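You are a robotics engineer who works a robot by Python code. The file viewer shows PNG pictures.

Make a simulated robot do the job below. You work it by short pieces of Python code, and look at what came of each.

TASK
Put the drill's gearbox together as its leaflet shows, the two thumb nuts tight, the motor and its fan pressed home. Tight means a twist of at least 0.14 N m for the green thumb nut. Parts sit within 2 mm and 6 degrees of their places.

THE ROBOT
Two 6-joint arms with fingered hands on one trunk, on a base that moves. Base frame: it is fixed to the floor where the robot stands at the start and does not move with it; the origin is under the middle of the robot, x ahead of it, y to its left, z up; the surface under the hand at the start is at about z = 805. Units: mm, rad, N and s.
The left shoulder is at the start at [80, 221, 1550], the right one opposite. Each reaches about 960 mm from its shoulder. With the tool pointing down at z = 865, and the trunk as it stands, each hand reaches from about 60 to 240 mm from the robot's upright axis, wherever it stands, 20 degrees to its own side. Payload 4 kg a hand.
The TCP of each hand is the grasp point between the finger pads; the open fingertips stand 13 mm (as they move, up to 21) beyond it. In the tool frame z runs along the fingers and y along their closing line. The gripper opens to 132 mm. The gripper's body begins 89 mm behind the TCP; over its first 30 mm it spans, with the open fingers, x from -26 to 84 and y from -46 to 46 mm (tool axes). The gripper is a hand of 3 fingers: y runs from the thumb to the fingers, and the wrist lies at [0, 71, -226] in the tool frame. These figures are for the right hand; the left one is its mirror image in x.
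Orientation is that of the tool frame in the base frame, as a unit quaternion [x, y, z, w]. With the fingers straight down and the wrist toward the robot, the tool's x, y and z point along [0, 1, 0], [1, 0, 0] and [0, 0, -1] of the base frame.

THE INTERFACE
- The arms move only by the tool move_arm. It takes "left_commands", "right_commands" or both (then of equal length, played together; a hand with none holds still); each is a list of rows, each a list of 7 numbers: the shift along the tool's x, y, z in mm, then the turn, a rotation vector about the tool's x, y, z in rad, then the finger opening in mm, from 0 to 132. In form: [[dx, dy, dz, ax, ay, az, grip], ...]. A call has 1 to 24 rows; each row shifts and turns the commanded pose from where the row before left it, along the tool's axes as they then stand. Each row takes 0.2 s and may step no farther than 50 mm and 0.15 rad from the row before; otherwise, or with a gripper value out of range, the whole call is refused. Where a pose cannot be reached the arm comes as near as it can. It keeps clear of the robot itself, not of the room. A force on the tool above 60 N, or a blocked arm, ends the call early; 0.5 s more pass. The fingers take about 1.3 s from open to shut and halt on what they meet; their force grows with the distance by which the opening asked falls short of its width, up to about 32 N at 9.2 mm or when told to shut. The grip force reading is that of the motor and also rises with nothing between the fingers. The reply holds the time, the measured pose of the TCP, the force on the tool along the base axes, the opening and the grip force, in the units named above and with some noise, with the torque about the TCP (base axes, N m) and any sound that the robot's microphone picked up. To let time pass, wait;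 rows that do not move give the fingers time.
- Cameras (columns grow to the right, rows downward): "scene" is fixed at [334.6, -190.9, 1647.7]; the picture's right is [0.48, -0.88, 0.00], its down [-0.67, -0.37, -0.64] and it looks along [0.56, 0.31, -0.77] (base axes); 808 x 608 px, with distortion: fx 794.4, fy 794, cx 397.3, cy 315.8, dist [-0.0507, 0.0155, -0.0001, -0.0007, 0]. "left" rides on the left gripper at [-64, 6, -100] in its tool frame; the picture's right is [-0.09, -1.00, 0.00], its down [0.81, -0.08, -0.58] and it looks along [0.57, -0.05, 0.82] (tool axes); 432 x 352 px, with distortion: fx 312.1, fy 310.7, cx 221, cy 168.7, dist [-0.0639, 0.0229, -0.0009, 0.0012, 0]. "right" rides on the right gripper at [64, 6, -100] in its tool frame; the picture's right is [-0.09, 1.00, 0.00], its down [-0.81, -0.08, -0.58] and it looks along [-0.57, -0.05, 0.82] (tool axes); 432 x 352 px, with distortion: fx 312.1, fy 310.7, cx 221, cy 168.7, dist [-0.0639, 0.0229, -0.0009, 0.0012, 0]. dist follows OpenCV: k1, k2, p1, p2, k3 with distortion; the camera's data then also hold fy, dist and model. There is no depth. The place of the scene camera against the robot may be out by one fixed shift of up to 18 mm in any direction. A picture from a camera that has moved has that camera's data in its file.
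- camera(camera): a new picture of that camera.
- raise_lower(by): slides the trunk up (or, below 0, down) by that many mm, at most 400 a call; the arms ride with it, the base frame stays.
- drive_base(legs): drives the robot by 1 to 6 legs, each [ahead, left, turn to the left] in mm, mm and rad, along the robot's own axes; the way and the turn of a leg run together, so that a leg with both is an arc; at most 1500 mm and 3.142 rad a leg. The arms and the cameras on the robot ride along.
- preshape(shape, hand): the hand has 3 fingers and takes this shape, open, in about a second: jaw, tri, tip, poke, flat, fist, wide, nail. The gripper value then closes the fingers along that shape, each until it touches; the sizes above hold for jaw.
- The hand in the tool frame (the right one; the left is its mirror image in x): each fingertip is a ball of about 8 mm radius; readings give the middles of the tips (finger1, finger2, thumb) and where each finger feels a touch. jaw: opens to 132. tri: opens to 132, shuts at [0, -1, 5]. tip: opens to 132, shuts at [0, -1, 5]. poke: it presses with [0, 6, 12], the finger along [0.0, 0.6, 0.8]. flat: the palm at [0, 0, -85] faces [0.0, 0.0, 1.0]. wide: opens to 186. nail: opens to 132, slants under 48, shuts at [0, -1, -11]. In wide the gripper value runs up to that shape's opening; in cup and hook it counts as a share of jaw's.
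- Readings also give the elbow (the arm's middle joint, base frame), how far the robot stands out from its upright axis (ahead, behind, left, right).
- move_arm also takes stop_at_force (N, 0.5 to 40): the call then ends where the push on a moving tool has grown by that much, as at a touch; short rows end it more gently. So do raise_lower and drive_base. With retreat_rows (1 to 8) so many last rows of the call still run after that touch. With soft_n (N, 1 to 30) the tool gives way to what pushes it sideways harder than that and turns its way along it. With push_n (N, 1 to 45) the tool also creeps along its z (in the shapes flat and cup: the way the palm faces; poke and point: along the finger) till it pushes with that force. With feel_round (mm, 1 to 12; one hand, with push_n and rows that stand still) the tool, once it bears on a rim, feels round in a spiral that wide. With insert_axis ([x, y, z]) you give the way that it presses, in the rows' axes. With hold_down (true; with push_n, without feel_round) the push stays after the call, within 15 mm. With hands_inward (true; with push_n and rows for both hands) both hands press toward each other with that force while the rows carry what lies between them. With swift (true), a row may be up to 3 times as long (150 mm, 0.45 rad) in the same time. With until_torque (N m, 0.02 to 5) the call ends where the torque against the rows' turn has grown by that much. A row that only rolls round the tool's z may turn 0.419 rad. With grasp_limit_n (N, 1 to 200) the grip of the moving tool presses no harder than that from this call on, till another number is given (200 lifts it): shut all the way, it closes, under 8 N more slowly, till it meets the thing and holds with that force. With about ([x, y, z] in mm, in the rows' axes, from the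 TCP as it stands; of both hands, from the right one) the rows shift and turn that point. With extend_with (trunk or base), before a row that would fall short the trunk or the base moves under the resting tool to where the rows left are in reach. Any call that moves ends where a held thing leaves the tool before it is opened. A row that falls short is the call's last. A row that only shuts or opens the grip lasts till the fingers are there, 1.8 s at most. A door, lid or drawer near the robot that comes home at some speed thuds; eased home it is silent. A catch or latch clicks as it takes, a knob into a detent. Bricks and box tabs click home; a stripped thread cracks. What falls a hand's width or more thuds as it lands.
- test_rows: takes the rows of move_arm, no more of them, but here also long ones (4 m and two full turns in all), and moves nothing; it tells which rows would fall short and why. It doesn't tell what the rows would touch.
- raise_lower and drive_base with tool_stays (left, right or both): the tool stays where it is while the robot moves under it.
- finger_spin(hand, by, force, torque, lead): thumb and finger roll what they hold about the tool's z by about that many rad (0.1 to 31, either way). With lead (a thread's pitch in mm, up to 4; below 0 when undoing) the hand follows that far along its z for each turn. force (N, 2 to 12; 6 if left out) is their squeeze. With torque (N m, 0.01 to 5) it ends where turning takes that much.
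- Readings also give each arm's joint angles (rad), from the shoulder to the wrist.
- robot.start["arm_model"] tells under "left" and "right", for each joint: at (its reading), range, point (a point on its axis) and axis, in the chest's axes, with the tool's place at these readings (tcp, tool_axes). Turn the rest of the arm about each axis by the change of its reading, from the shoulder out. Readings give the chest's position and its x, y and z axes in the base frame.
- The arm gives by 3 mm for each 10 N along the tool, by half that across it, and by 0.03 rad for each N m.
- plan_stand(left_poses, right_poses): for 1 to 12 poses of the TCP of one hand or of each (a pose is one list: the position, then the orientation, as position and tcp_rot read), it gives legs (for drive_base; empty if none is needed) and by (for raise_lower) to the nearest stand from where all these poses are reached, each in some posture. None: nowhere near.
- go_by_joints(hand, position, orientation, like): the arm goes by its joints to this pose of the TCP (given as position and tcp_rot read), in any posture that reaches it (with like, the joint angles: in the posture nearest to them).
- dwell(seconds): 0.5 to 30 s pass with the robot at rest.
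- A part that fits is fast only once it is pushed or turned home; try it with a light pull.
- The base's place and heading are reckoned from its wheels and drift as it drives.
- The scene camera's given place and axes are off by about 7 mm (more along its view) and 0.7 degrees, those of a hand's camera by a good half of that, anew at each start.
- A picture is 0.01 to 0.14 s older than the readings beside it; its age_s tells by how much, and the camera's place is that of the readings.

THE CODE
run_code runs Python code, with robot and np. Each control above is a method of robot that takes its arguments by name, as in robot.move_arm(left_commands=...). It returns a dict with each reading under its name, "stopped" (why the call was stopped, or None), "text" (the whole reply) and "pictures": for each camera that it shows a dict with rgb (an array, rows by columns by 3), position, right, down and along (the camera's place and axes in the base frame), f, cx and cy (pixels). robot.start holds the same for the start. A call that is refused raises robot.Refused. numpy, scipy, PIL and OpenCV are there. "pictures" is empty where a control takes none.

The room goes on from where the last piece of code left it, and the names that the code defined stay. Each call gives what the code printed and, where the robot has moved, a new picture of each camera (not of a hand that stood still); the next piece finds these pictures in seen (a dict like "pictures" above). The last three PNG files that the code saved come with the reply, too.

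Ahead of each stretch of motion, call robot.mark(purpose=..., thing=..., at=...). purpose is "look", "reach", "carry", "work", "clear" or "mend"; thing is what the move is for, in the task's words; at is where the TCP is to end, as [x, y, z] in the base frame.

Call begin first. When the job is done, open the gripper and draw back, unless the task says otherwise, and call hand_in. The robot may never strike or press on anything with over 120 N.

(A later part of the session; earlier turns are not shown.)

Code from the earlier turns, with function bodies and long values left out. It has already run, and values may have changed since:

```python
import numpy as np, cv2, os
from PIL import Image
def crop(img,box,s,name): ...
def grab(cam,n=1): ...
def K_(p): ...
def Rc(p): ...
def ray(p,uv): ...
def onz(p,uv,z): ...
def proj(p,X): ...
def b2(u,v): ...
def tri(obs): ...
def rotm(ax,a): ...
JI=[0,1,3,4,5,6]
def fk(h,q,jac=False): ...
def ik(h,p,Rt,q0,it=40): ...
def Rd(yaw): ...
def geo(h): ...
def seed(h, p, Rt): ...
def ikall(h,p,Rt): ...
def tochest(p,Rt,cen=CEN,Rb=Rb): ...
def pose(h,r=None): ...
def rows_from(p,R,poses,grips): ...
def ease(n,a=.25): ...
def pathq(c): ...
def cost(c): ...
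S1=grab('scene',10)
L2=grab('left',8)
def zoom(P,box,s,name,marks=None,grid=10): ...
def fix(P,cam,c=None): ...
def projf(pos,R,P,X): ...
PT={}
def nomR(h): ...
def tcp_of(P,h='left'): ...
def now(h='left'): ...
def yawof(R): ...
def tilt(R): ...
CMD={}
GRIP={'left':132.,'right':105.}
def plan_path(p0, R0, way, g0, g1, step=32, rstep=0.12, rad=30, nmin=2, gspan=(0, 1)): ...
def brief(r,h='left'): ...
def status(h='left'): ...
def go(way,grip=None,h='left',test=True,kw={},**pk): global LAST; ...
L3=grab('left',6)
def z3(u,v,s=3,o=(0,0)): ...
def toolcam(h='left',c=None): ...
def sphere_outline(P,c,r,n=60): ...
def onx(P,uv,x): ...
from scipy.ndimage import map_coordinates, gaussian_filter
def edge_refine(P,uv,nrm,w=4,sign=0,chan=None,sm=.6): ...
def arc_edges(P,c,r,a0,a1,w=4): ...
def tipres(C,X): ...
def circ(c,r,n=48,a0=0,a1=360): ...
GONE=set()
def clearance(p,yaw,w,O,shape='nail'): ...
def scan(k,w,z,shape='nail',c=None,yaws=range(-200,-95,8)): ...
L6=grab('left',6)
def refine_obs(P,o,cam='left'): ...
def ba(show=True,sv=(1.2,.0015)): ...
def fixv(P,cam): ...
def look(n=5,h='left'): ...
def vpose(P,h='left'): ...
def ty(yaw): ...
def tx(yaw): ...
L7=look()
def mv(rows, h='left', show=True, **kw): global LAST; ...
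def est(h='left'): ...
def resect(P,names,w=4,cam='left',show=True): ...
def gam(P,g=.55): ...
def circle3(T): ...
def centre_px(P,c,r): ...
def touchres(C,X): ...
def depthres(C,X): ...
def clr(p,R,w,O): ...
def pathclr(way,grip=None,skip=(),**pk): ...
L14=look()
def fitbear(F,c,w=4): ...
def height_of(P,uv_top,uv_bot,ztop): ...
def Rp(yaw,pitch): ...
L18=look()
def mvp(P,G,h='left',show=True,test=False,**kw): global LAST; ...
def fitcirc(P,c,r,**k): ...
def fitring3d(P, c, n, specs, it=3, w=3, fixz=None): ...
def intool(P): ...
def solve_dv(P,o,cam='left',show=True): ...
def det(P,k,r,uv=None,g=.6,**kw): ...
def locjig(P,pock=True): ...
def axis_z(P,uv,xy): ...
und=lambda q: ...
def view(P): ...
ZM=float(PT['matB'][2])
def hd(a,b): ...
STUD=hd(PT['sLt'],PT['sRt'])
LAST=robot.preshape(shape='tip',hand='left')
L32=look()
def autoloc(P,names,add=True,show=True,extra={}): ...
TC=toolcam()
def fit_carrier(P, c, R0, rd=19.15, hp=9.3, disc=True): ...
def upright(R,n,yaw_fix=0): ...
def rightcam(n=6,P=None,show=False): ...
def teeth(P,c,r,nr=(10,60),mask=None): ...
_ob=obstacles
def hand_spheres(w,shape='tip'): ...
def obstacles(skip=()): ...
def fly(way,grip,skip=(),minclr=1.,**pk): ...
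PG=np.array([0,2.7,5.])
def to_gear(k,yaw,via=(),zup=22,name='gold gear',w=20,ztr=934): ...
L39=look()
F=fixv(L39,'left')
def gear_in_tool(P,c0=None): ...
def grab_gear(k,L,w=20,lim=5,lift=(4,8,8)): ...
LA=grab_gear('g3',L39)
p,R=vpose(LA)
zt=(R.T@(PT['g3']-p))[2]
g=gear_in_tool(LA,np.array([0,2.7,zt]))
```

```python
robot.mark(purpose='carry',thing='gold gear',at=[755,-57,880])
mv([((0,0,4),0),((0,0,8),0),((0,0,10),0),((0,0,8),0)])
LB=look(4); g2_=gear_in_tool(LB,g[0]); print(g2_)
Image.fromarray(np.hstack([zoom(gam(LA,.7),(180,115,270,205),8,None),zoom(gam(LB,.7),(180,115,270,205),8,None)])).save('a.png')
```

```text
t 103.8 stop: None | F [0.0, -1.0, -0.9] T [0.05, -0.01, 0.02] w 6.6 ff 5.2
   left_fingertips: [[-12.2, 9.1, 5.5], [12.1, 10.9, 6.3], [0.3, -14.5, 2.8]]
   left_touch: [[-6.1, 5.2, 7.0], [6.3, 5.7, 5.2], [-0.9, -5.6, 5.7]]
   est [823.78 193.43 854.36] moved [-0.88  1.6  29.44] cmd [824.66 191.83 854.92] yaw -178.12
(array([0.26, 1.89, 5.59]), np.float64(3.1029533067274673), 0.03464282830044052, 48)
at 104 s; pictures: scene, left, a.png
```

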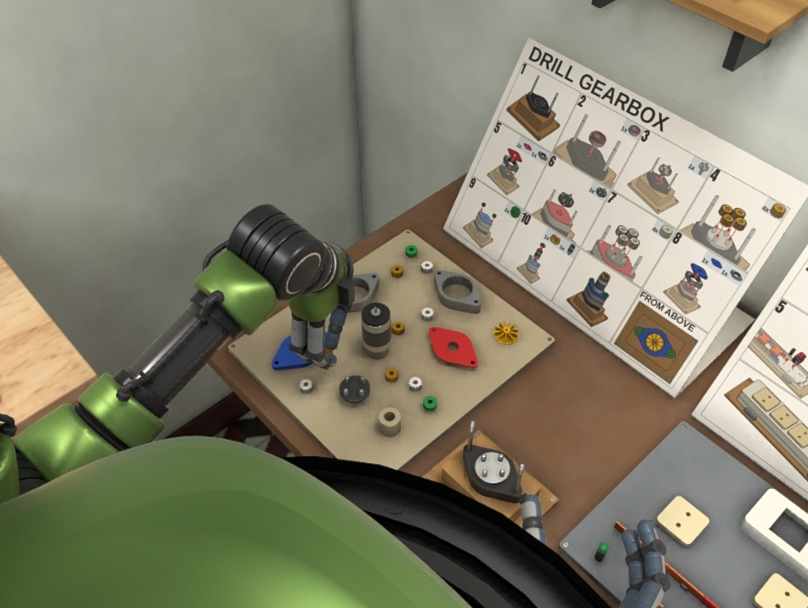

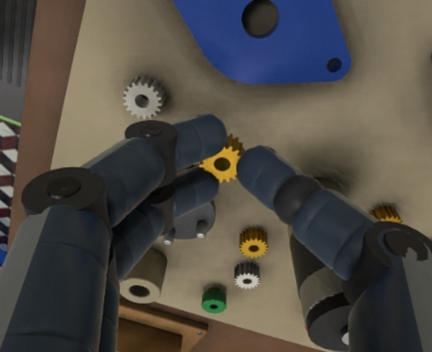

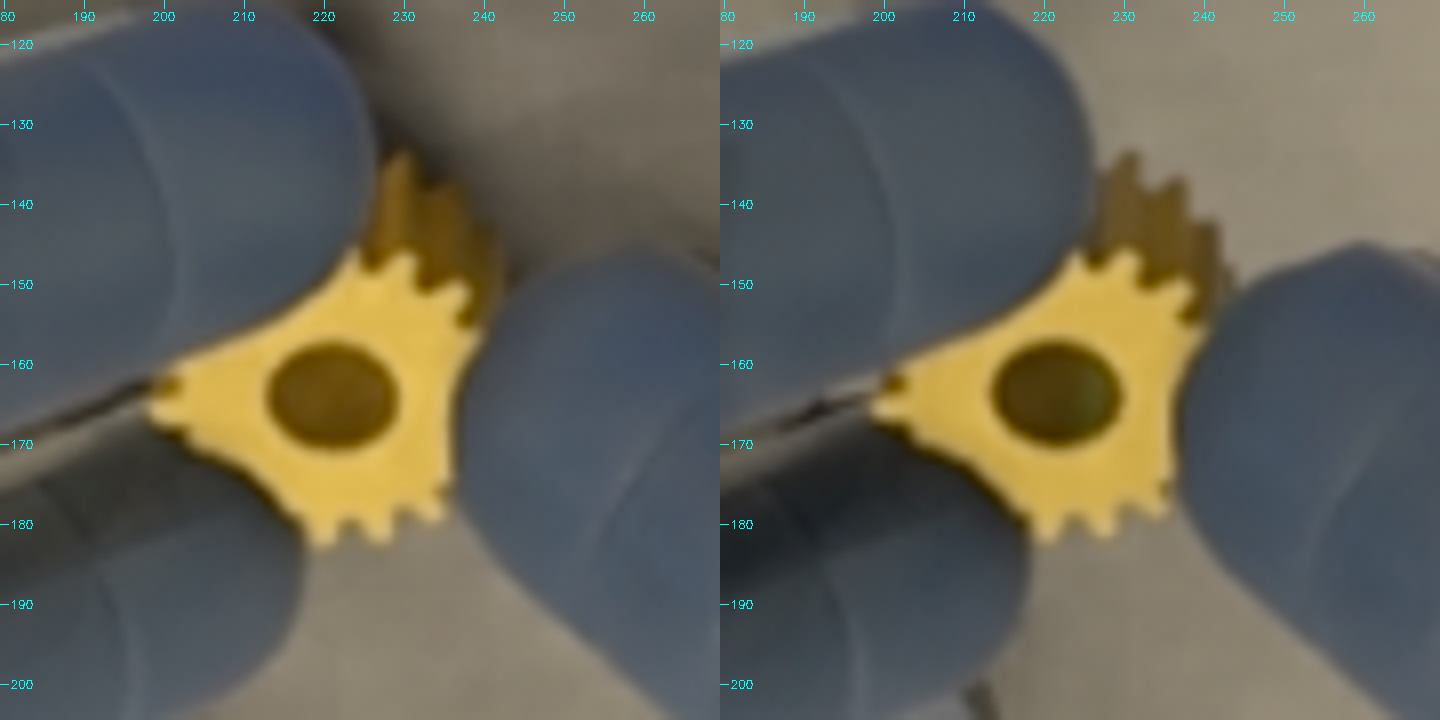

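```python
def phase_in_hand(P,g):
    # heading of a tooth minus hand yaw, mod 20
    p,R=vpose(P); F=fixv(P,'left'); c=p+R@g; y=yawof(R)
    mask=lambda t:(np.abs((t-(y+90+17)+180)%360-180)<21)*1.0   # far side, between finger 2 and thumb
    t=np.linspace(0,2*np.pi,720,endpoint=False); out=[]
    for r in (7.9,8.3):
        uv=proj(F,c+r*np.c_[np.cos(t),np.sin(t),0*t]); v=map_coordinates(F['rgb'].astype(float)@[.6,.4,0],[uv[:,1],uv[:,0]],order=1)
        for cen,hw in ((y+90+14,20),(y+270-30,20)):
            w=np.abs((np.degrees(t)-cen+180)%360-180)<hw; A=((v[w]-v[w].mean())*np.exp(18j*t[w])).sum(); out.append(A)
    return (np.degrees(np.angle(np.sum(out)))/18-y+10)%20-10,[round((np.degrees(np.angle(a))/18-y+10)%20-10,1) for a in out]
CAR=dict(c=np.array([765.2,-60.8,866.5]),yaw=74.4)
PINK=dict(N=0,W=1,S=2,E=3)
def pinpos(q): a=np.radians(CAR['yaw']+90*PINK[q]); return CAR['c']+13.53*np.array([np.cos(a),np.sin(a),0])
def mesh_yaw(q,ph,lo):
    want=STUD+90*PINK[q]-1.667*(CAR['yaw']-STUD); return lo+(want-ph-lo)%20
def to_pin(q,g,ph,lo=-197,via=(),zup=46,ztr=936):
    yaw=mesh_yaw(q,ph,lo); R=Rp(yaw,-2); pT=pinpos(q)-R@g; p0,R0_=CMD['left']; print('yaw',yaw)
    robot.mark(purpose='carry',thing=NAME[0],at=[float(x) for x in pT+[0,0,8]])
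    way=[(np.r_[p0[:2],max(p0[2]+10,905)],R0_)]+list(via)+[(np.r_[pT[0]+(p0[0]-pT[0])*.3,pT[1]+(p0[1]-pT[1])*.3+25,ztr],Rp(yaw*.8+yawof(R0_)*.2,-2)),(np.r_[pT[:2],ztr],R),(pT+[0,0,zup],R)]
    fly(way,0,step=30,rad=20)
NAME=['gold gear']; GONE.add('g3')
gT=g2_[0]+[.2,0,.3]; ph,allp=phase_in_hand(LB,g2_[0]); print(ph,allp,'on mat',(-8.93+178.2+10)%20-10)
to_pin('W',gT,ph)
L40=look(); autoloc(L40,['b2','b3','b4','sLt']); F=fixv(L40,'left'); print(gear_in_tool(L40,g2_[0]))
zoom(gam(L40,.7),(130,20,370,220),6,'a.png',[proj(F,pinpos(q)) for q in 'NWSE']+[proj(F,PT['sLt'])],grid=20);
```

```text
-7.350272235025841 [np.float64(-7.1), np.float64(-7.6), np.float64(-7.0), np.float64(-7.5)] on mat 9.269999999999982
yaw -196.48404098364892
rows 14 min clearance (14.7, 'stud')
t 107.6 stop: stopped in row 14 (left hand): the held thing left the tool; the commanded pose is now the measured one | F [-0.5, 0.8, 0.0] T [0.06, 0.01, 0.0] w 0.1 ff 3.7
   left_fingertips: [[-12.6, 4.4, 4.5], [12.2, 5.3, 5.1], [-0.1, -8.2, 3.7]]
   stopped in row 14 (left hand): the held thing left the tool; the commanded pose is now the measured one
tcp [751.67 -58.36 915.76] yaw -196.41 tilt [-1.89  0.64] | cmd [751.67 -58.36 915.76] -196.41
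loc ['sLt'] dv-prior [-0.48  0.55 -0.23] [ 0.01  0.01 -0.  ] res 0.02 tcp [751.65 -57.68 916.1 ]
rejected [('b3', 2.7, 0.21, 48), ('b4', 6.43, 0.19, 19)]
(array([-2.49, -1.05,  5.59]), np.float64(3.4182087913132704), 0.15613874739574074, 47)
at 108 s; pictures: scene, left, a.png
```

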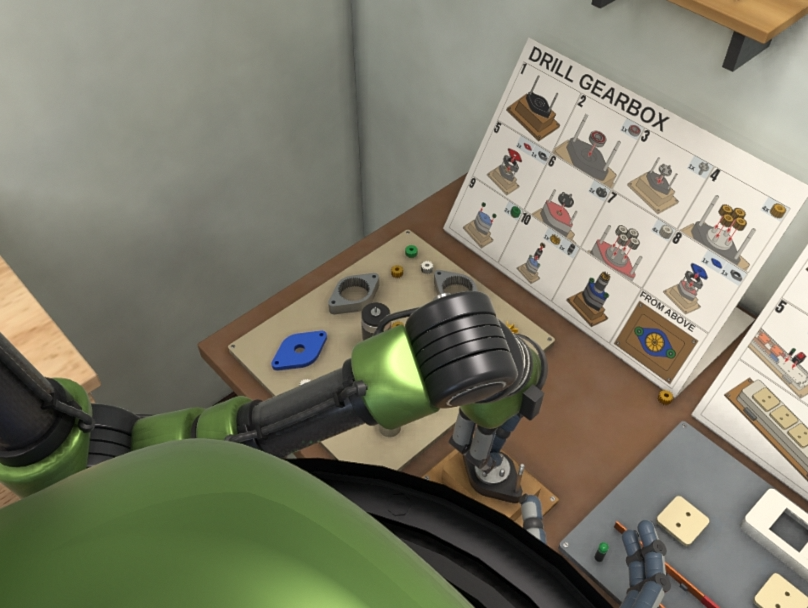

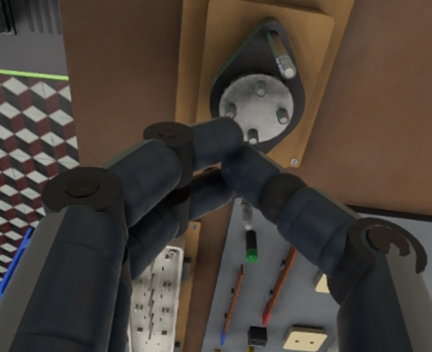

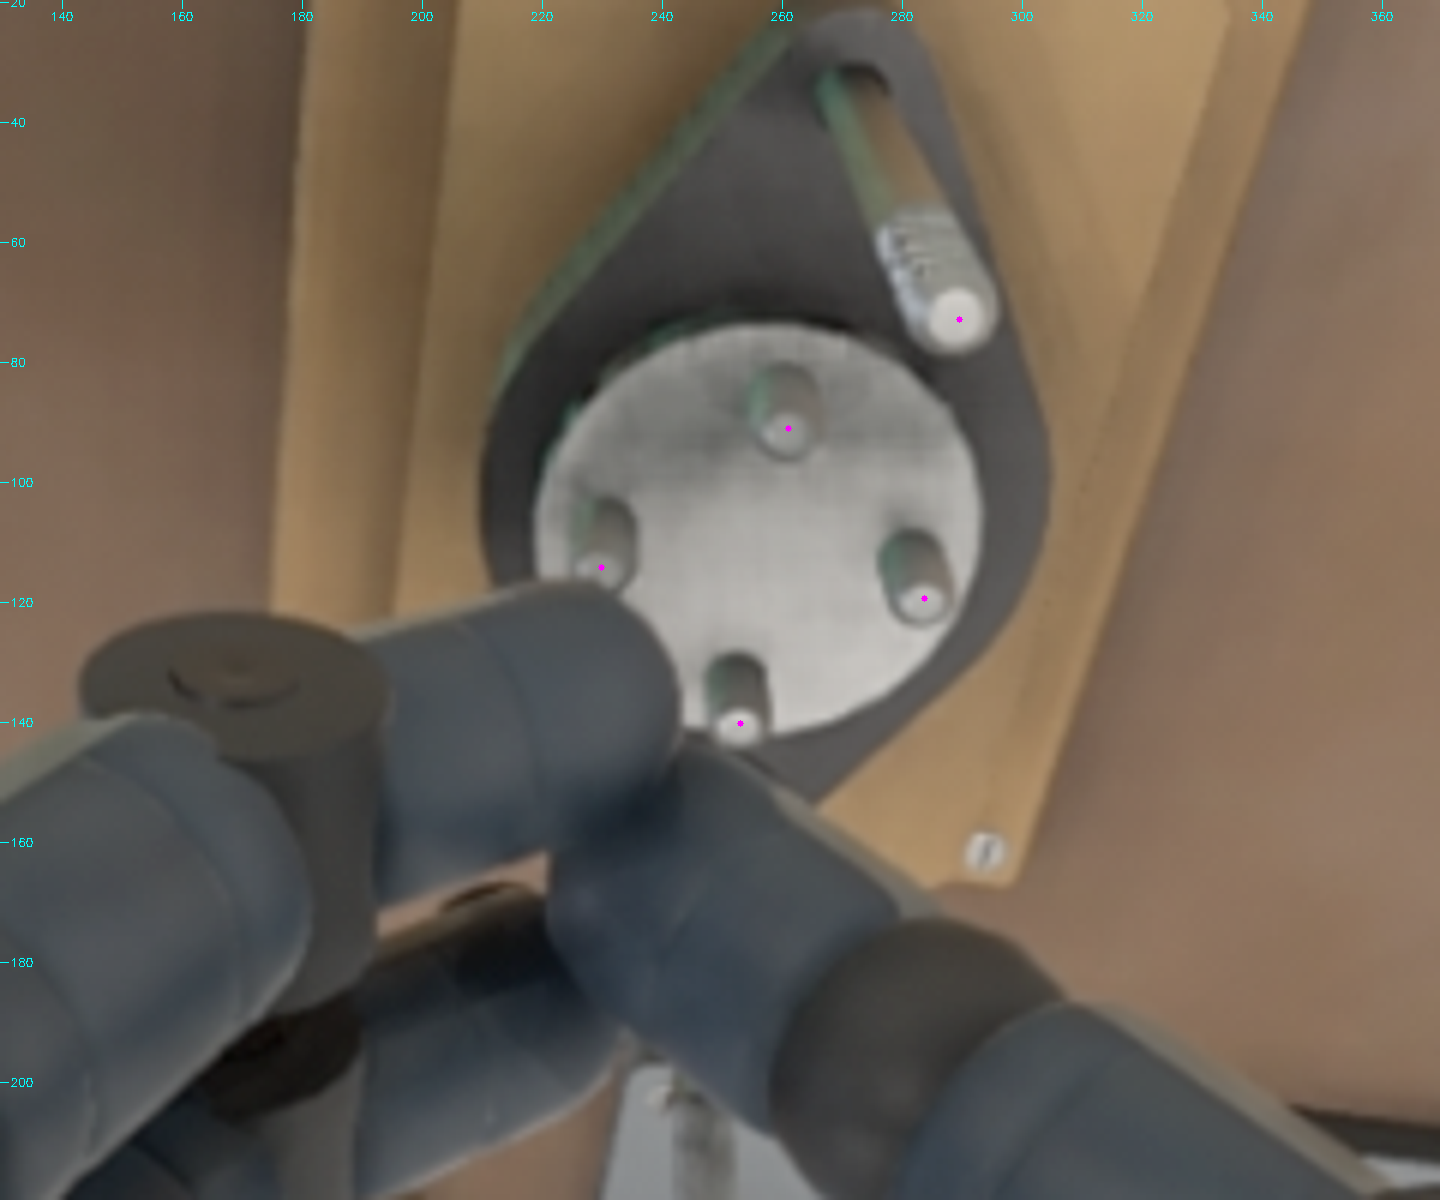

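```python
S41=grab('scene',8); SF=fixv(S1,'scene'); SF['rgb']=S41['rgb']; R41=grab('right',4)
ZT=ZM-8
c,r,m,e=fitcirc(SF,onz(SF,(665.5,395.5),ZT+9.3),2.9,w=1.5,sign=1); print(c,r,m); GX=c
for uv in ((677,396),(650,378),(694,414),(684,422),(752,318)): print(uv,onz(SF,uv,ZT))
print('leaflet top',tri([(SF,(529,39)),(fixv(L2,'left'),(0,0))])[0] if False else '')
cen=np.array(LAST['chest position']); Rch=np.array(LAST['chest axes']).T; print(cen)
for dz in (0,-30,-60,-90):
    print(dz,[(y,max([round(m,2) for q,m in ikall('left',*tochest(np.r_[c[:2],ZT+14],Rd(y),cen+[0,0,dz],Rch)) if q[5]<0],default=None)) for y in range(-210,-140,10)], 'right',[(round(m,2)) for q,m in ikall('right',*tochest(*now('right'),cen+[0,0,dz],Rch)) if q[5]<0])
for y in (-200,-185): print([q[JI].round(2) for q,m in ikall('left',*tochest(np.r_[c[:2],ZT+14],Rd(y),cen+[0,0,-40],Rch)) if q[5]<0])
zoom(SF,(620,350,720,450),9,'a.png',[e]); print(LAST['text'][-600:])
```

```text
[ 988.83 -205.94  810.78] 2.848491662331618 0.1092157426145326
(677, 396) [1001.08 -219.18  801.48]
(650, 378) [1012.07 -180.04  801.48]
(694, 414) [ 984.47 -245.9   801.48]
(684, 422) [ 966.87 -238.    801.48]
(752, 318) [1178.45 -275.18  801.48]
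leaflet top 
[ 322.4   73.9 1399.6]
0 [(-210, None), (-200, None), (-190, None), (-180, None), (-170, None), (-160, None), (-150, None)] right [np.float64(0.12)]
-30 [(-210, np.float64(0.24)), (-200, None), (-190, None), (-180, None), (-170, None), (-160, None), (-150, None)] right [np.float64(0.14)]
-60 [(-210, np.float64(0.18)), (-200, np.float64(0.45)), (-190, np.float64(0.42)), (-180, None), (-170, None), (-160, None), (-150, None)] right [np.float64(0.16)]
-90 [(-210, np.float64(0.15)), (-200, np.float64(0.39)), (-190, np.float64(0.62)), (-180, np.float64(0.51)), (-170, np.float64(0.3)), (-160, None), (-150, None)] right [np.float64(0.19)]
[array([-0.47,  0.93,  0.37, -0.42, -0.69, -2.49]), array([-0.47,  1.09,  0.05, -0.52, -0.54, -2.36])]
[]
rtips: [[11.5, 59.4, 4.6], [-11.6, 60.0, 4.4], [-0.9, -61.8, 4.2]]
right_joint angles: [0.457, -0.286, 0.0, 1.689, 1.812, -1.901, 0.298]
right_elbow: [281.1, -113.4, 1031.2]
left joints allow a turn about the tool's z of: [0.349, -0.873]
trunk travel left (down, up): [-652.0, 188.0]
robot x, y, heading: [322.8, 73.7, -0.292]
stands out: [508.0, 290.0, 320.0, 392.0]
chest position: [322.4, 73.9, 1399.6]
chest axes: [[0.9571, -0.2898, -0.0013], [0.2898, 0.9571, 0.0005], [0.0011, -0.0009, 1.0]]
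stopped in row 14 (left hand): the held thing left the tool; the commanded pose is now the measured one
at 108 s; pictures: a.png
```

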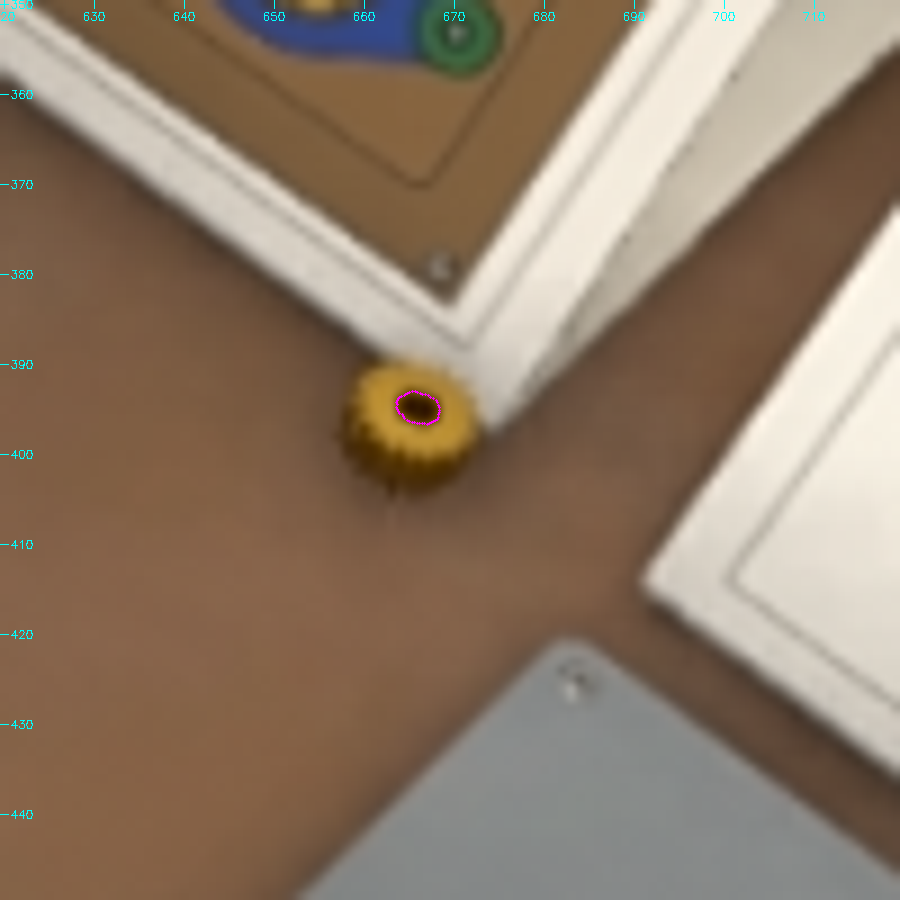

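```python
import inspect
from PIL import Image
for c in ['scene','left','right']:
    r=robot.camera(camera=c)
    Image.fromarray(r['pictures'][c]['rgb']).save(f'/tmp/{c}.png')
print(r['text'])
```

```text
taken
at 108 s; pictures: scene.png, left.png, right.png
```

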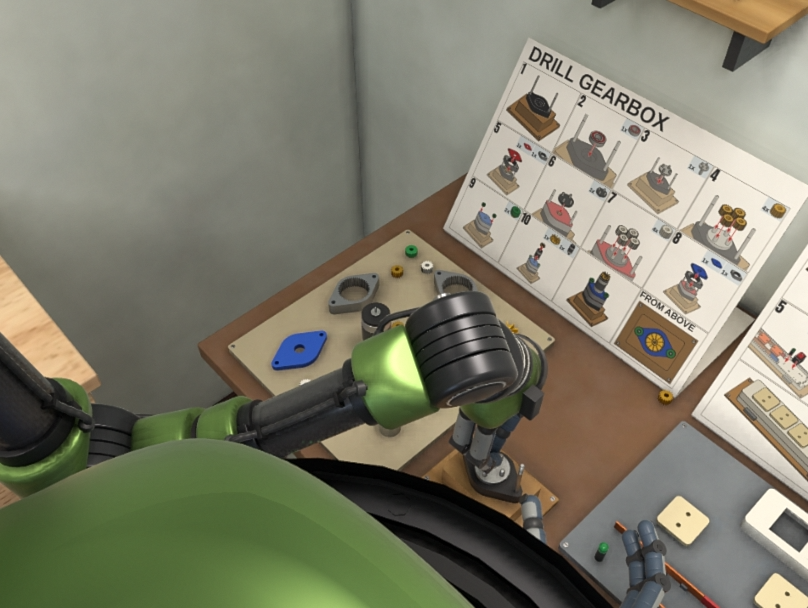

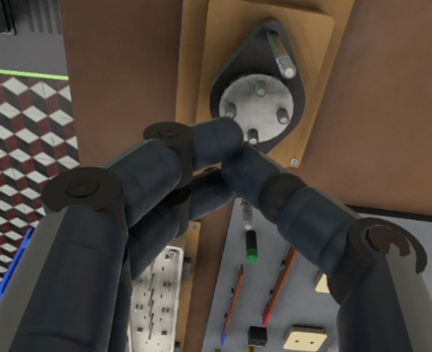

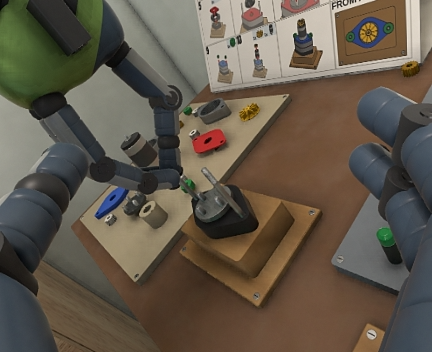

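```python
from PIL import ImageDraw
names=['L3','L4','L5','L6','L7','L8','L9','L10','L11','L12','L13','L14','L15','L16','L17','L18','L19','L20','L21','L22','L23','L24','L25','L26']
def sheet(names,cols,fn,sc=.75):
    w,h=int(432*sc),int(352*sc); rows=-(-len(names)//cols); im=Image.new('RGB',(w*cols,h*rows))
    for i,n in enumerate(names):
        P=globals()[n] if isinstance(n,str) else n; t=Image.fromarray(P['rgb']).resize((w,h),Image.BICUBIC); ImageDraw.Draw(t).text((4,4),n if isinstance(n,str) else str(i),fill=(255,255,0)); im.paste(t,(w*(i%cols),h*(i//cols)))
    im.save(fn)
sheet(names,6,'/tmp/s1.png',.62)
sheet(['L37','L38','L39','LA','LB','L40'],3,'/tmp/s2.png',1.1)
for n in ['L37','L38','L39','LA','LB','L40']:
    P=globals()[n]; print(n,P.get('tips').tolist() if 'tips' in P else None,P.get('rd'),vpose(P)[0])
```

```text
L37 [[-12.2, 24.2, 4.9], [11.7, 22.8, 5.0], [0.0, -24.8, 4.2]] [767.6 -61.4 869.6] [767.5  -61.49 869.51]
L38 [[-12.2, 28.3, 4.7], [12.4, 28.4, 4.5], [0.0, -29.4, 4.0]] [767.1 -62.3 896.5] [766.81 -61.85 896.55]
L39 [[-12.1, 18.2, 4.7], [12.3, 17.8, 5.4], [0.1, -19.1, 3.8]] [824.9 191.7 846.1] [823.64 192.25 846.18]
LA [[-12.2, 9.1, 5.5], [12.1, 10.9, 6.3], [0.3, -12.2, 3.1]] [824.9 191.3 824.6] [823.09 192.1  824.35]
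LB [[-12.2, 9.1, 5.5], [12.1, 10.9, 6.3], [0.3, -14.5, 2.8]] [823.9 193.2 853.5] [823.78 193.43 854.36]
L40 [[-12.6, 4.4, 4.5], [12.2, 5.3, 5.1], [-0.1, -8.2, 3.7]] [752.6 -58.1 916.9] [751.65 -57.68 916.1 ]
at 108 s; pictures: s1.png, s2.png
```

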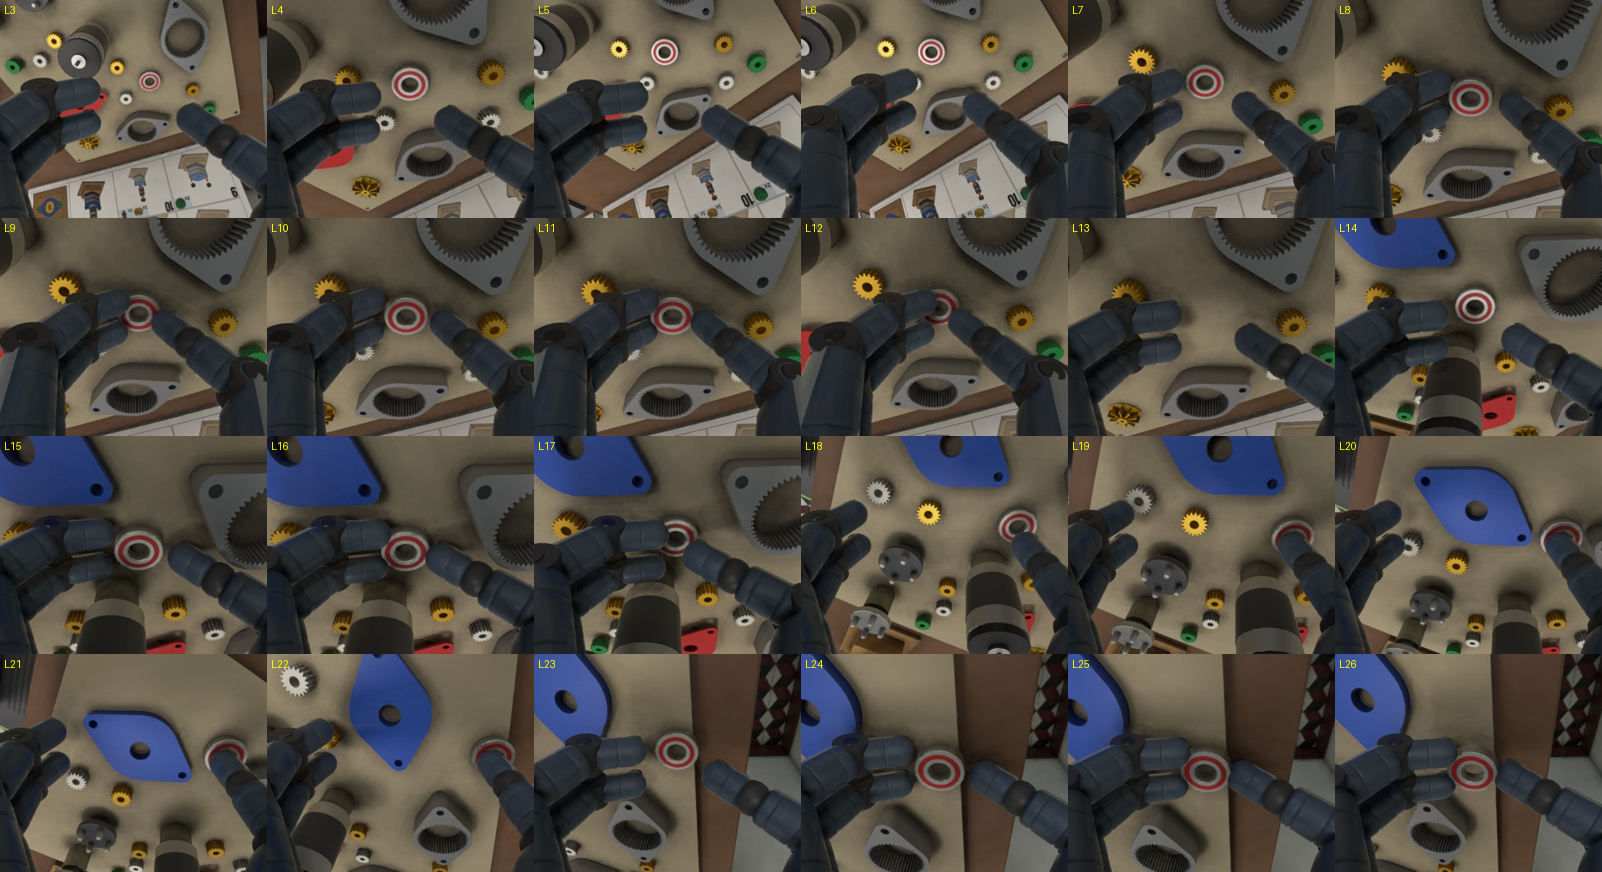

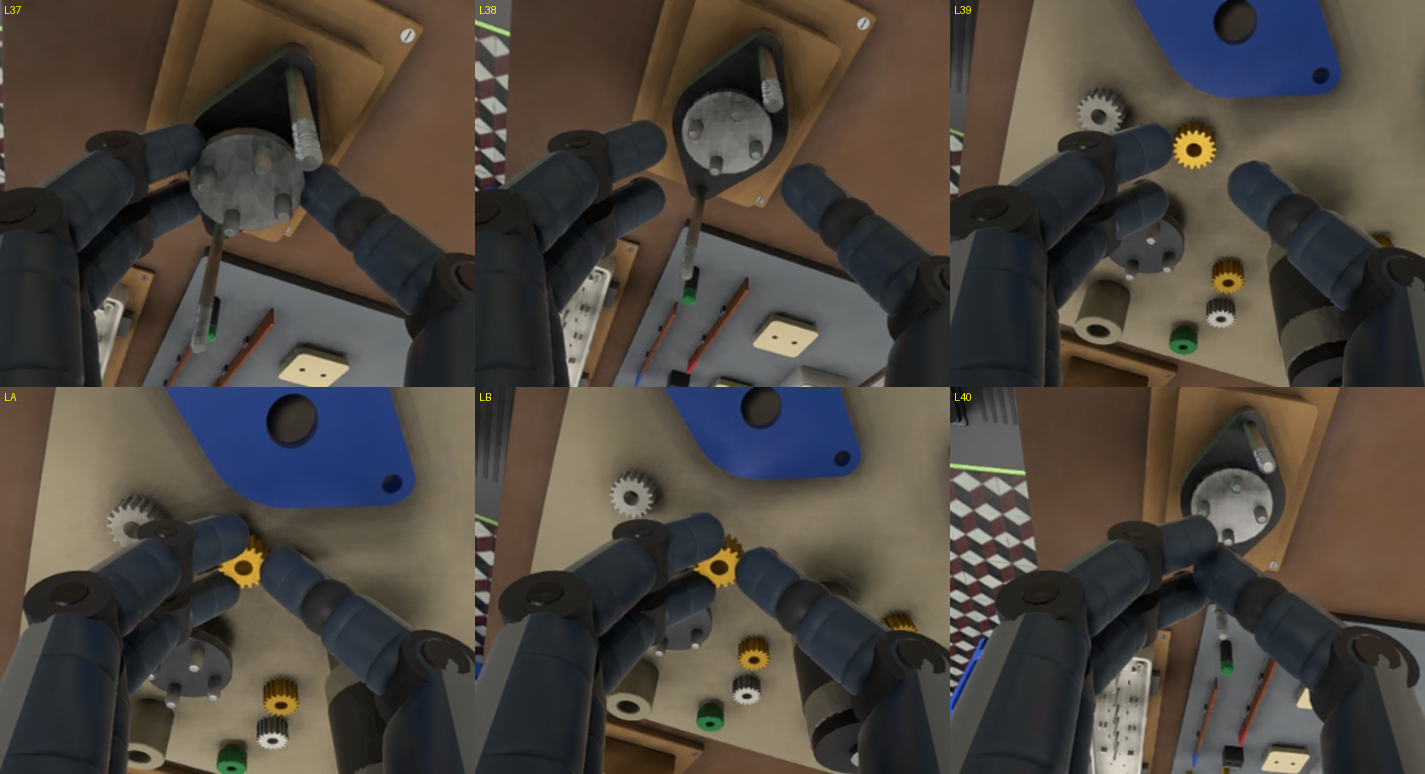

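```python
PIT=.5
PG=np.array([0,2.2,4.8])
def to_gear(k,yaw,via=(),zup=22,name='gold gear',w=20,ztr=934):
    R=Rp(yaw,PIT); pT=PT[k]-R@PG; p0,R0_=CMD['left']
    robot.mark(purpose='reach',thing=name,at=[float(x) for x in pT])
    way=[(np.r_[p0[:2],ztr],R0_),(np.r_[p0[0]+(pT[0]-p0[0])*.25,max(p0[1]+45,p0[1]+(pT[1]-p0[1])*.25),ztr],Rp(yawof(R0_)*.8+yaw*.2,PIT))]+list(via)+[(np.r_[pT[:2],905],R),(pT+[0,0,zup],R)]
    if p0[2]>ztr-8: way=way[1:]
    fly(way,w,skip=(k,),step=30,rad=22,gspan=(.12,.6),kw=dict(grasp_limit_n=200))
O=obstacles(('g4',))
for yaw in range(-182,-160,2):
    R=Rp(yaw,PIT); pT=PT['g4']-R@PG
    print(yaw,min(clr(pT+[0,0,z],R,20,O) for z in (0,5,10,20,30,50)),clr(pT,R,6,O))
print(yawof(CMD['left'][1]),CMD['left'][0])
```

```text
-182 (-1.3, 'darkpin') (2.7, 'darkpin')
-180 (-0.5, 'dark') (3.0, 'darkpin')
-178 (-0.4, 'dark') (3.3, 'darkpin')
-176 (-0.2, 'dark') (3.7, 'darkpin')
-174 (0.1, 'dark') (4.2, 'darkpin')
-172 (0.4, 'dark') (4.2, 'motor')
-170 (0.8, 'dark') (2.9, 'motor')
-168 (1.2, 'dark') (1.5, 'motor')
-166 (0.5, 'motor') (0.1, 'motor')
-164 (-1.0, 'motor') (-1.4, 'motor')
-162 (-2.5, 'motor') (-2.8, 'motor')
-196.4144549634179 [751.67 -58.36 915.76]
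at 108 s; pictures: none, as the robot has not moved
```

```python
to_gear('g4',-170.5,w=18,zup=24)
L=look(5); o=autoloc(L,['g4','w3','w4','dpN','dpE','dpS','dpW','nutB','blueN','blueF','redL','redR','g2'])
print(L['tips'])
F=fixv(L,'left'); zoom(F,(0,0,432,352),2.5,'/tmp/a.png',marks=[proj(F,circ(PT['g4'],3.0)),proj(F,circ(PT['g4'],9))],grid=0)
L41=L
```

```text
rows 12 min clearance (3.5, 'motor')
t 111.0 stop: None | F [0.0, -0.3, 0.5] T [-0.01, -0.02, -0.01] w 17.4 ff 0.0
   left_fingertips: [[-11.3, 17.7, 4.6], [11.6, 16.8, 6.4], [-0.6, -18.8, 4.3]]
tcp [853.14 116.36 849.41] yaw -170.37 tilt [0.35 0.09] | cmd [851.44 114.44 847.68] -170.50
loc ['g4', 'w4', 'dpN', 'dpE', 'dpS', 'dpW', 'redR'] dv-prior [-0.37 -0.9  -0.17] [-0.    0.03 -0.03] res 0.59 tcp [852.9  114.53 849.39]
rejected [('nutB', 2.55, 0.13, 48), ('redL', 5.79, 0.13, 21), ('g2', 3.0, 9.0, 0)]
[[-11.3  17.7   4.6]
 [ 11.6  16.8   6.4]
 [ -0.6 -18.8   4.3]]
at 111 s; pictures: scene, left, a.png
```

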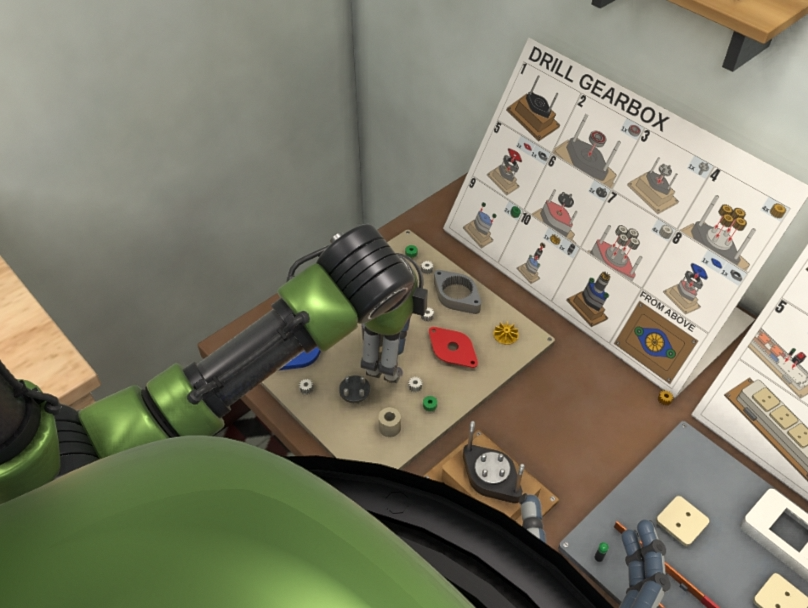

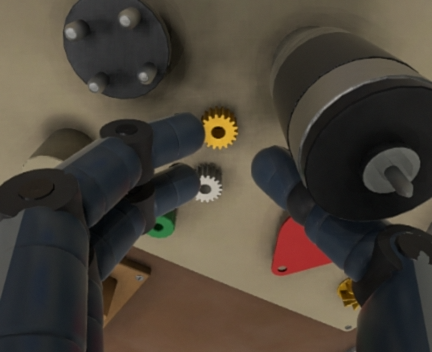

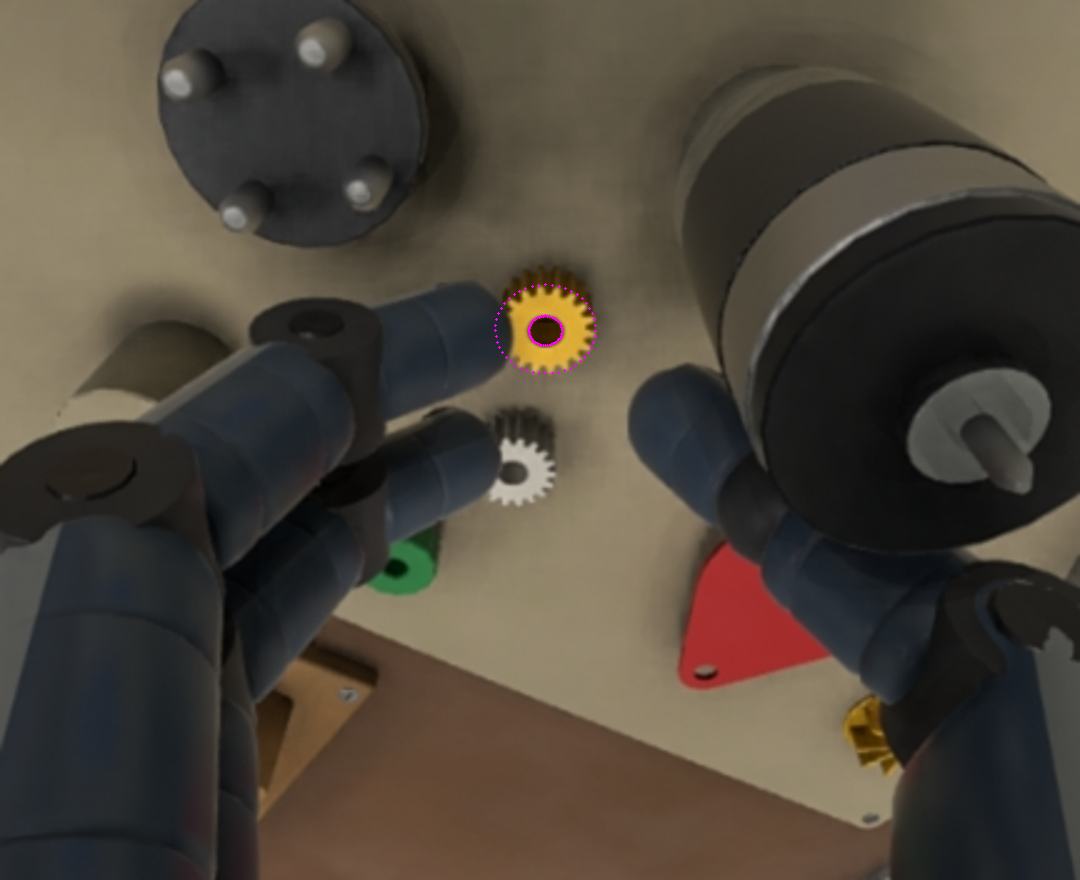

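```python
def grab_gear(k,L,w=18,lim=4,push=4):
    p,R=vpose(L); d=PT[k]-(p+R@PG); print('to go',d); dz=d[2]+1.2
    mv([((d[0]*.6,d[1]*.6,dz*.25),w),((d[0]*.4,d[1]*.4,dz*.4),w),((0,0,dz*.25),w),((0,0,dz*.1),w)],show=False)
    mv([((0,0,-.5),w),((0,0,0),w),((0,0,0),w)],push_n=push)
    mv([((0,0,0),0),((0,0,0),0)],push_n=push,grasp_limit_n=lim)
    A=look(4); return A
A=grab_gear('g4',L41)
o=autoloc(A,['w4','dpN','dpE','dpS','dpW','nutB','redL','redR'],add=False)
print(gear_in_tool(A))
c=gear_in_tool(A)[0]; p,R=vpose(A); print('gear world',p+R@c, 'tilt',tilt(R))
T=intool(A); zoom(T,(130,90,310,240),5,'/tmp/a.png',marks=[proj(T,circ(c,3.03))],grid=10)
LA2=A
```

```text
to go [ -1.45  -0.09 -25.72]
t 113.1 stop: None | F [0.4, 0.9, 4.5] T [0.01, -0.04, 0.0] w 18.9 ff 0.0
   left_mean force: [0.52, 0.1, 3.49]
   left_fingertips: [[-11.3, 17.7, 4.6], [12.5, 16.8, 5.2], [-0.6, -18.8, 4.3]]
   left_touch: [[-12.0, 16.8, 14.5], -, [0.0, -19.8, 15.0]]
   est [851.23 115.43 824.04] moved [ 0.58  0.75 -1.1 ] cmd [851.23 115.43 824.04] yaw -170.30
t 114.2 stop: None | F [0.3, -0.2, 3.7] T [0.01, 0.05, 0.0] w 6.8 ff 4.3
   left_mean force: [1.26, 0.43, 4.51]
   left_fingertips: [[-11.8, 11.2, 5.1], [12.0, 12.1, 3.9], [-0.2, -12.3, 3.2]]
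   left_touch: [[-8.5, 7.4, 9.1], [7.4, 6.7, 5.8], [0.3, -7.0, 7.7]]
   est [851.43 115.24 824.17] moved [ 0.2  -0.19  0.13] cmd [851.43 115.24 824.17] yaw -170.31
loc ['w4', 'dpN', 'dpE', 'dpS', 'dpW', 'nutB', 'redR'] dv-prior [ 0.08 -0.92 -0.08] [ 0.    0.03 -0.08] res 0.63 tcp [851.51 114.33 824.09]
rejected [('redL', 2.85, 9.0, 0)]
(array([0.05, 2.77, 4.8 ]), np.float64(3.145326896584314), 0.024143840143402873, 48)
gear world [848.84 113.82 819.26] tilt [0.58 0.04]
at 114 s; pictures: scene, left, a.png
```

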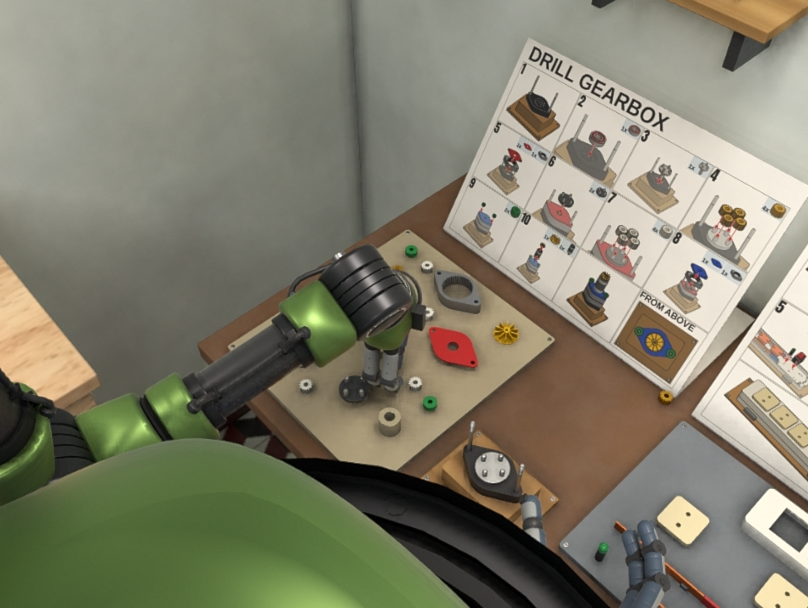

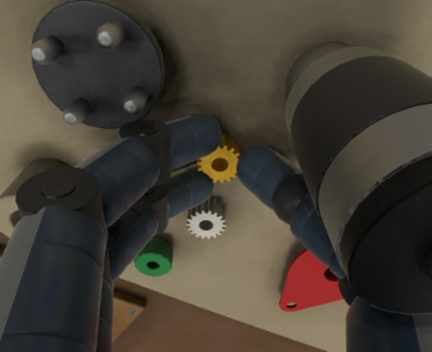

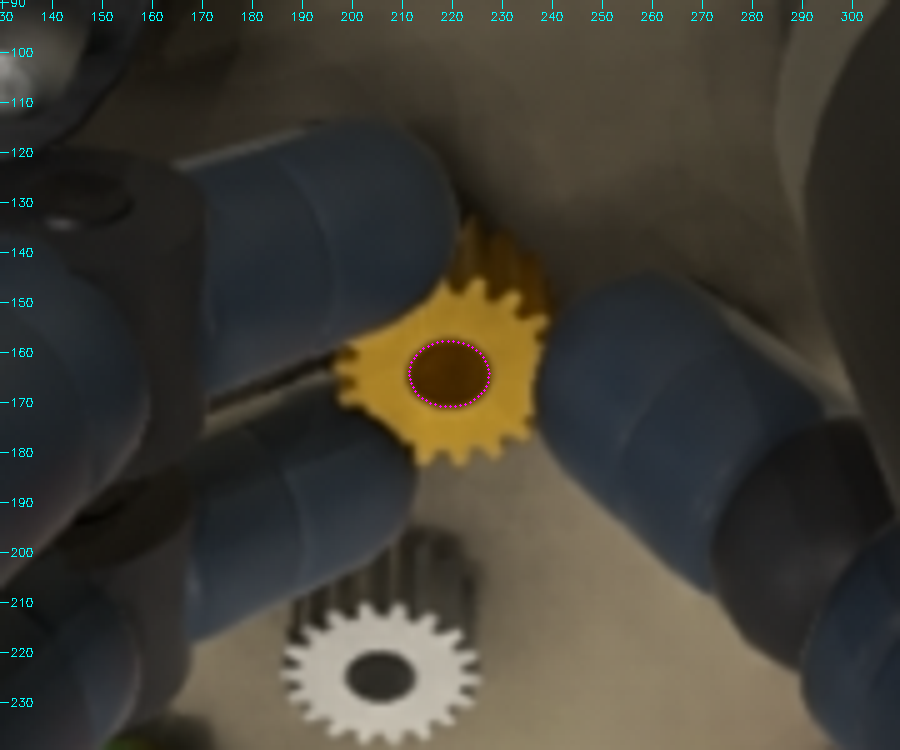

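```python
g=np.array([0.2,2.75,5.2])
g=gear_in_tool(LA2,g)[0]; ph,alls=phase_in_hand(LA2,g); print(g,ph,alls,'from mat',(-8.5-yawof(vpose(LA2)[1])+10)%20-10)
print([mesh_yaw('W',ph,-205)])
def to_pin(q,g,ph,lo=-197,via=(),zup=34,ztr=936,first=8):
    yaw=mesh_yaw(q,ph,lo); R=Rp(yaw,PIT); pT=pinpos(q)-R@g; p0,R0_=CMD['left']; print('yaw',yaw)
    way=[(p0+[0,0,first],R0_),(np.r_[p0[:2],max(p0[2]+10,905)],R0_)]+list(via)+[(np.r_[pT[0]+(p0[0]-pT[0])*.3,pT[1]+(p0[1]-pT[1])*.3+25,ztr],Rp(yaw*.8+yawof(R0_)*.2,PIT)),(np.r_[pT[:2],ztr],R),(pT+[0,0,zup],R)]
    return way,pT
way,pT=to_pin('W',g,ph,lo=-205)
P,gs=plan_path(*CMD['left'],way,7,7,step=32,rad=20); O=obstacles(('g4',)); print(len(P),[clr(p,R,7,O) for p,R in P]); print(np.round([p for p,R in P],1))
```

```text
[0.32 2.74 5.2 ] 1.2882005645994354 [np.float64(0.5), np.float64(1.8), np.float64(0.4), np.float64(1.8)] from mat 1.8843301366587752
[np.float64(-185.12251378327414)]
yaw -185.12251378327414
12 [(2.5, 'motor'), (2.5, 'motor'), (6.1, 'motor'), (26.2, 'motor'), (57.8, 'motor'), (63.5, 'stud'), (40.3, 'stud'), (23.3, 'stud'), (15.0, 'stud'), (22.9, 'stud'), (20.2, 'stud'), (19.8, 'stud')]
[[851.4 115.2 834.7]
 [851.4 115.2 853.5]
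 [851.4 115.2 880.8]
 [844.4 105.2 907.7]
 [826.9  80.5 916.2]
 [809.4  55.7 924.3]
 [791.8  30.8 932.3]
 [777.6   3.1 936. ]
 [766.5 -26.3 936. ]
 [757.  -51.4 933. ]
 [754.9 -57.1 916.2]
 [754.9 -57.1 905.7]]
at 114 s; pictures: none, as the robot has not moved
```

```python
def carry(way,lift=(3,7),grip=0,step=34,rad=20,skip=(),minclr=1.,**kw):
    p0,R0_=CMD['left']; P=[]; z=0
    for d in lift: z+=d; P.append((p0+[0,0,z],R0_))
    Q,_=plan_path(P[-1][0],R0_,way,0,0,step=step,rad=rad); P+=Q
    O=obstacles(skip); cl=[clr(p,R,LAST['left_width'],O) for p,R in P]; print('rows',len(P),'min clr',min(cl))
    if min(cl)[0]<minclr: print(cl); raise RuntimeError('too close')
    return mvp(P,grip,test=True,**kw)
robot.mark(purpose='carry',thing='gold gear',at=[float(x) for x in pT+[0,0,8]])
mv([((0,0,0),0),((0,0,0),0)],push_n=7,grasp_limit_n=2.5)
A=look(2); print(gear_in_tool(A,g))
way,pT=to_pin('W',g,ph,lo=-205)
carry(way[1:],skip=('g4',))
GONE.add('g4')
L=look(3); print(gear_in_tool(L,g)); print(robot.camera(camera='left')['text'])
L42=L
T=intool(L); zoom(T,(130,30,330,240),4,'/tmp/a.png',marks=[proj(T,circ(g,3.03))],grid=10)
```

```text
t 114.9 stop: None | F [-0.4, 0.4, 7.4] T [0.0, -0.02, -0.01] w 6.1 ff 2.4
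   left_mean force: [0.26, 0.23, 5.55]
   left_fingertips: [[-11.8, 11.2, 5.1], [12.0, 12.1, 3.9], [-0.1, -10.8, 4.3]]
   left_touch: [[-7.5, 7.9, 7.2], [9.5, 9.5, 9.1], [0.0, -7.9, 9.4]]
   est [851.64 115.18 824.09] moved [ 0.21 -0.07 -0.08] cmd [851.64 115.18 824.09] yaw -170.31
(array([0.75, 3.75, 5.2 ]), np.float64(3.154503490778721), 0.022551988858316996, 48)
yaw -185.12251378327414
rows 13 min clr (2.6, 'motor')
t 118.4 stop: None | F [0.2, 0.7, 0.2] T [0.0, 0.0, 0.0] w 6.2 ff 2.0
   left_fingertips: [[-11.8, 11.2, 5.1], [12.0, 12.1, 3.9], [-0.1, -10.8, 4.3]]
   left_touch: [[-6.3, 7.9, 5.1], [7.3, 7.8, 6.1], [0.1, -3.9, 6.0]]
   est [754.83 -58.82 903.52] moved [ -96.81 -174.     79.43] cmd [754.88 -57.08 905.72] yaw -184.92 tilt [0.67 0.25]
(array([0.44, 3.45, 5.2 ]), np.float64(3.1260077331030076), 0.022250477740669128, 48)
taken
at 118 s; pictures: scene, left, a.png
```

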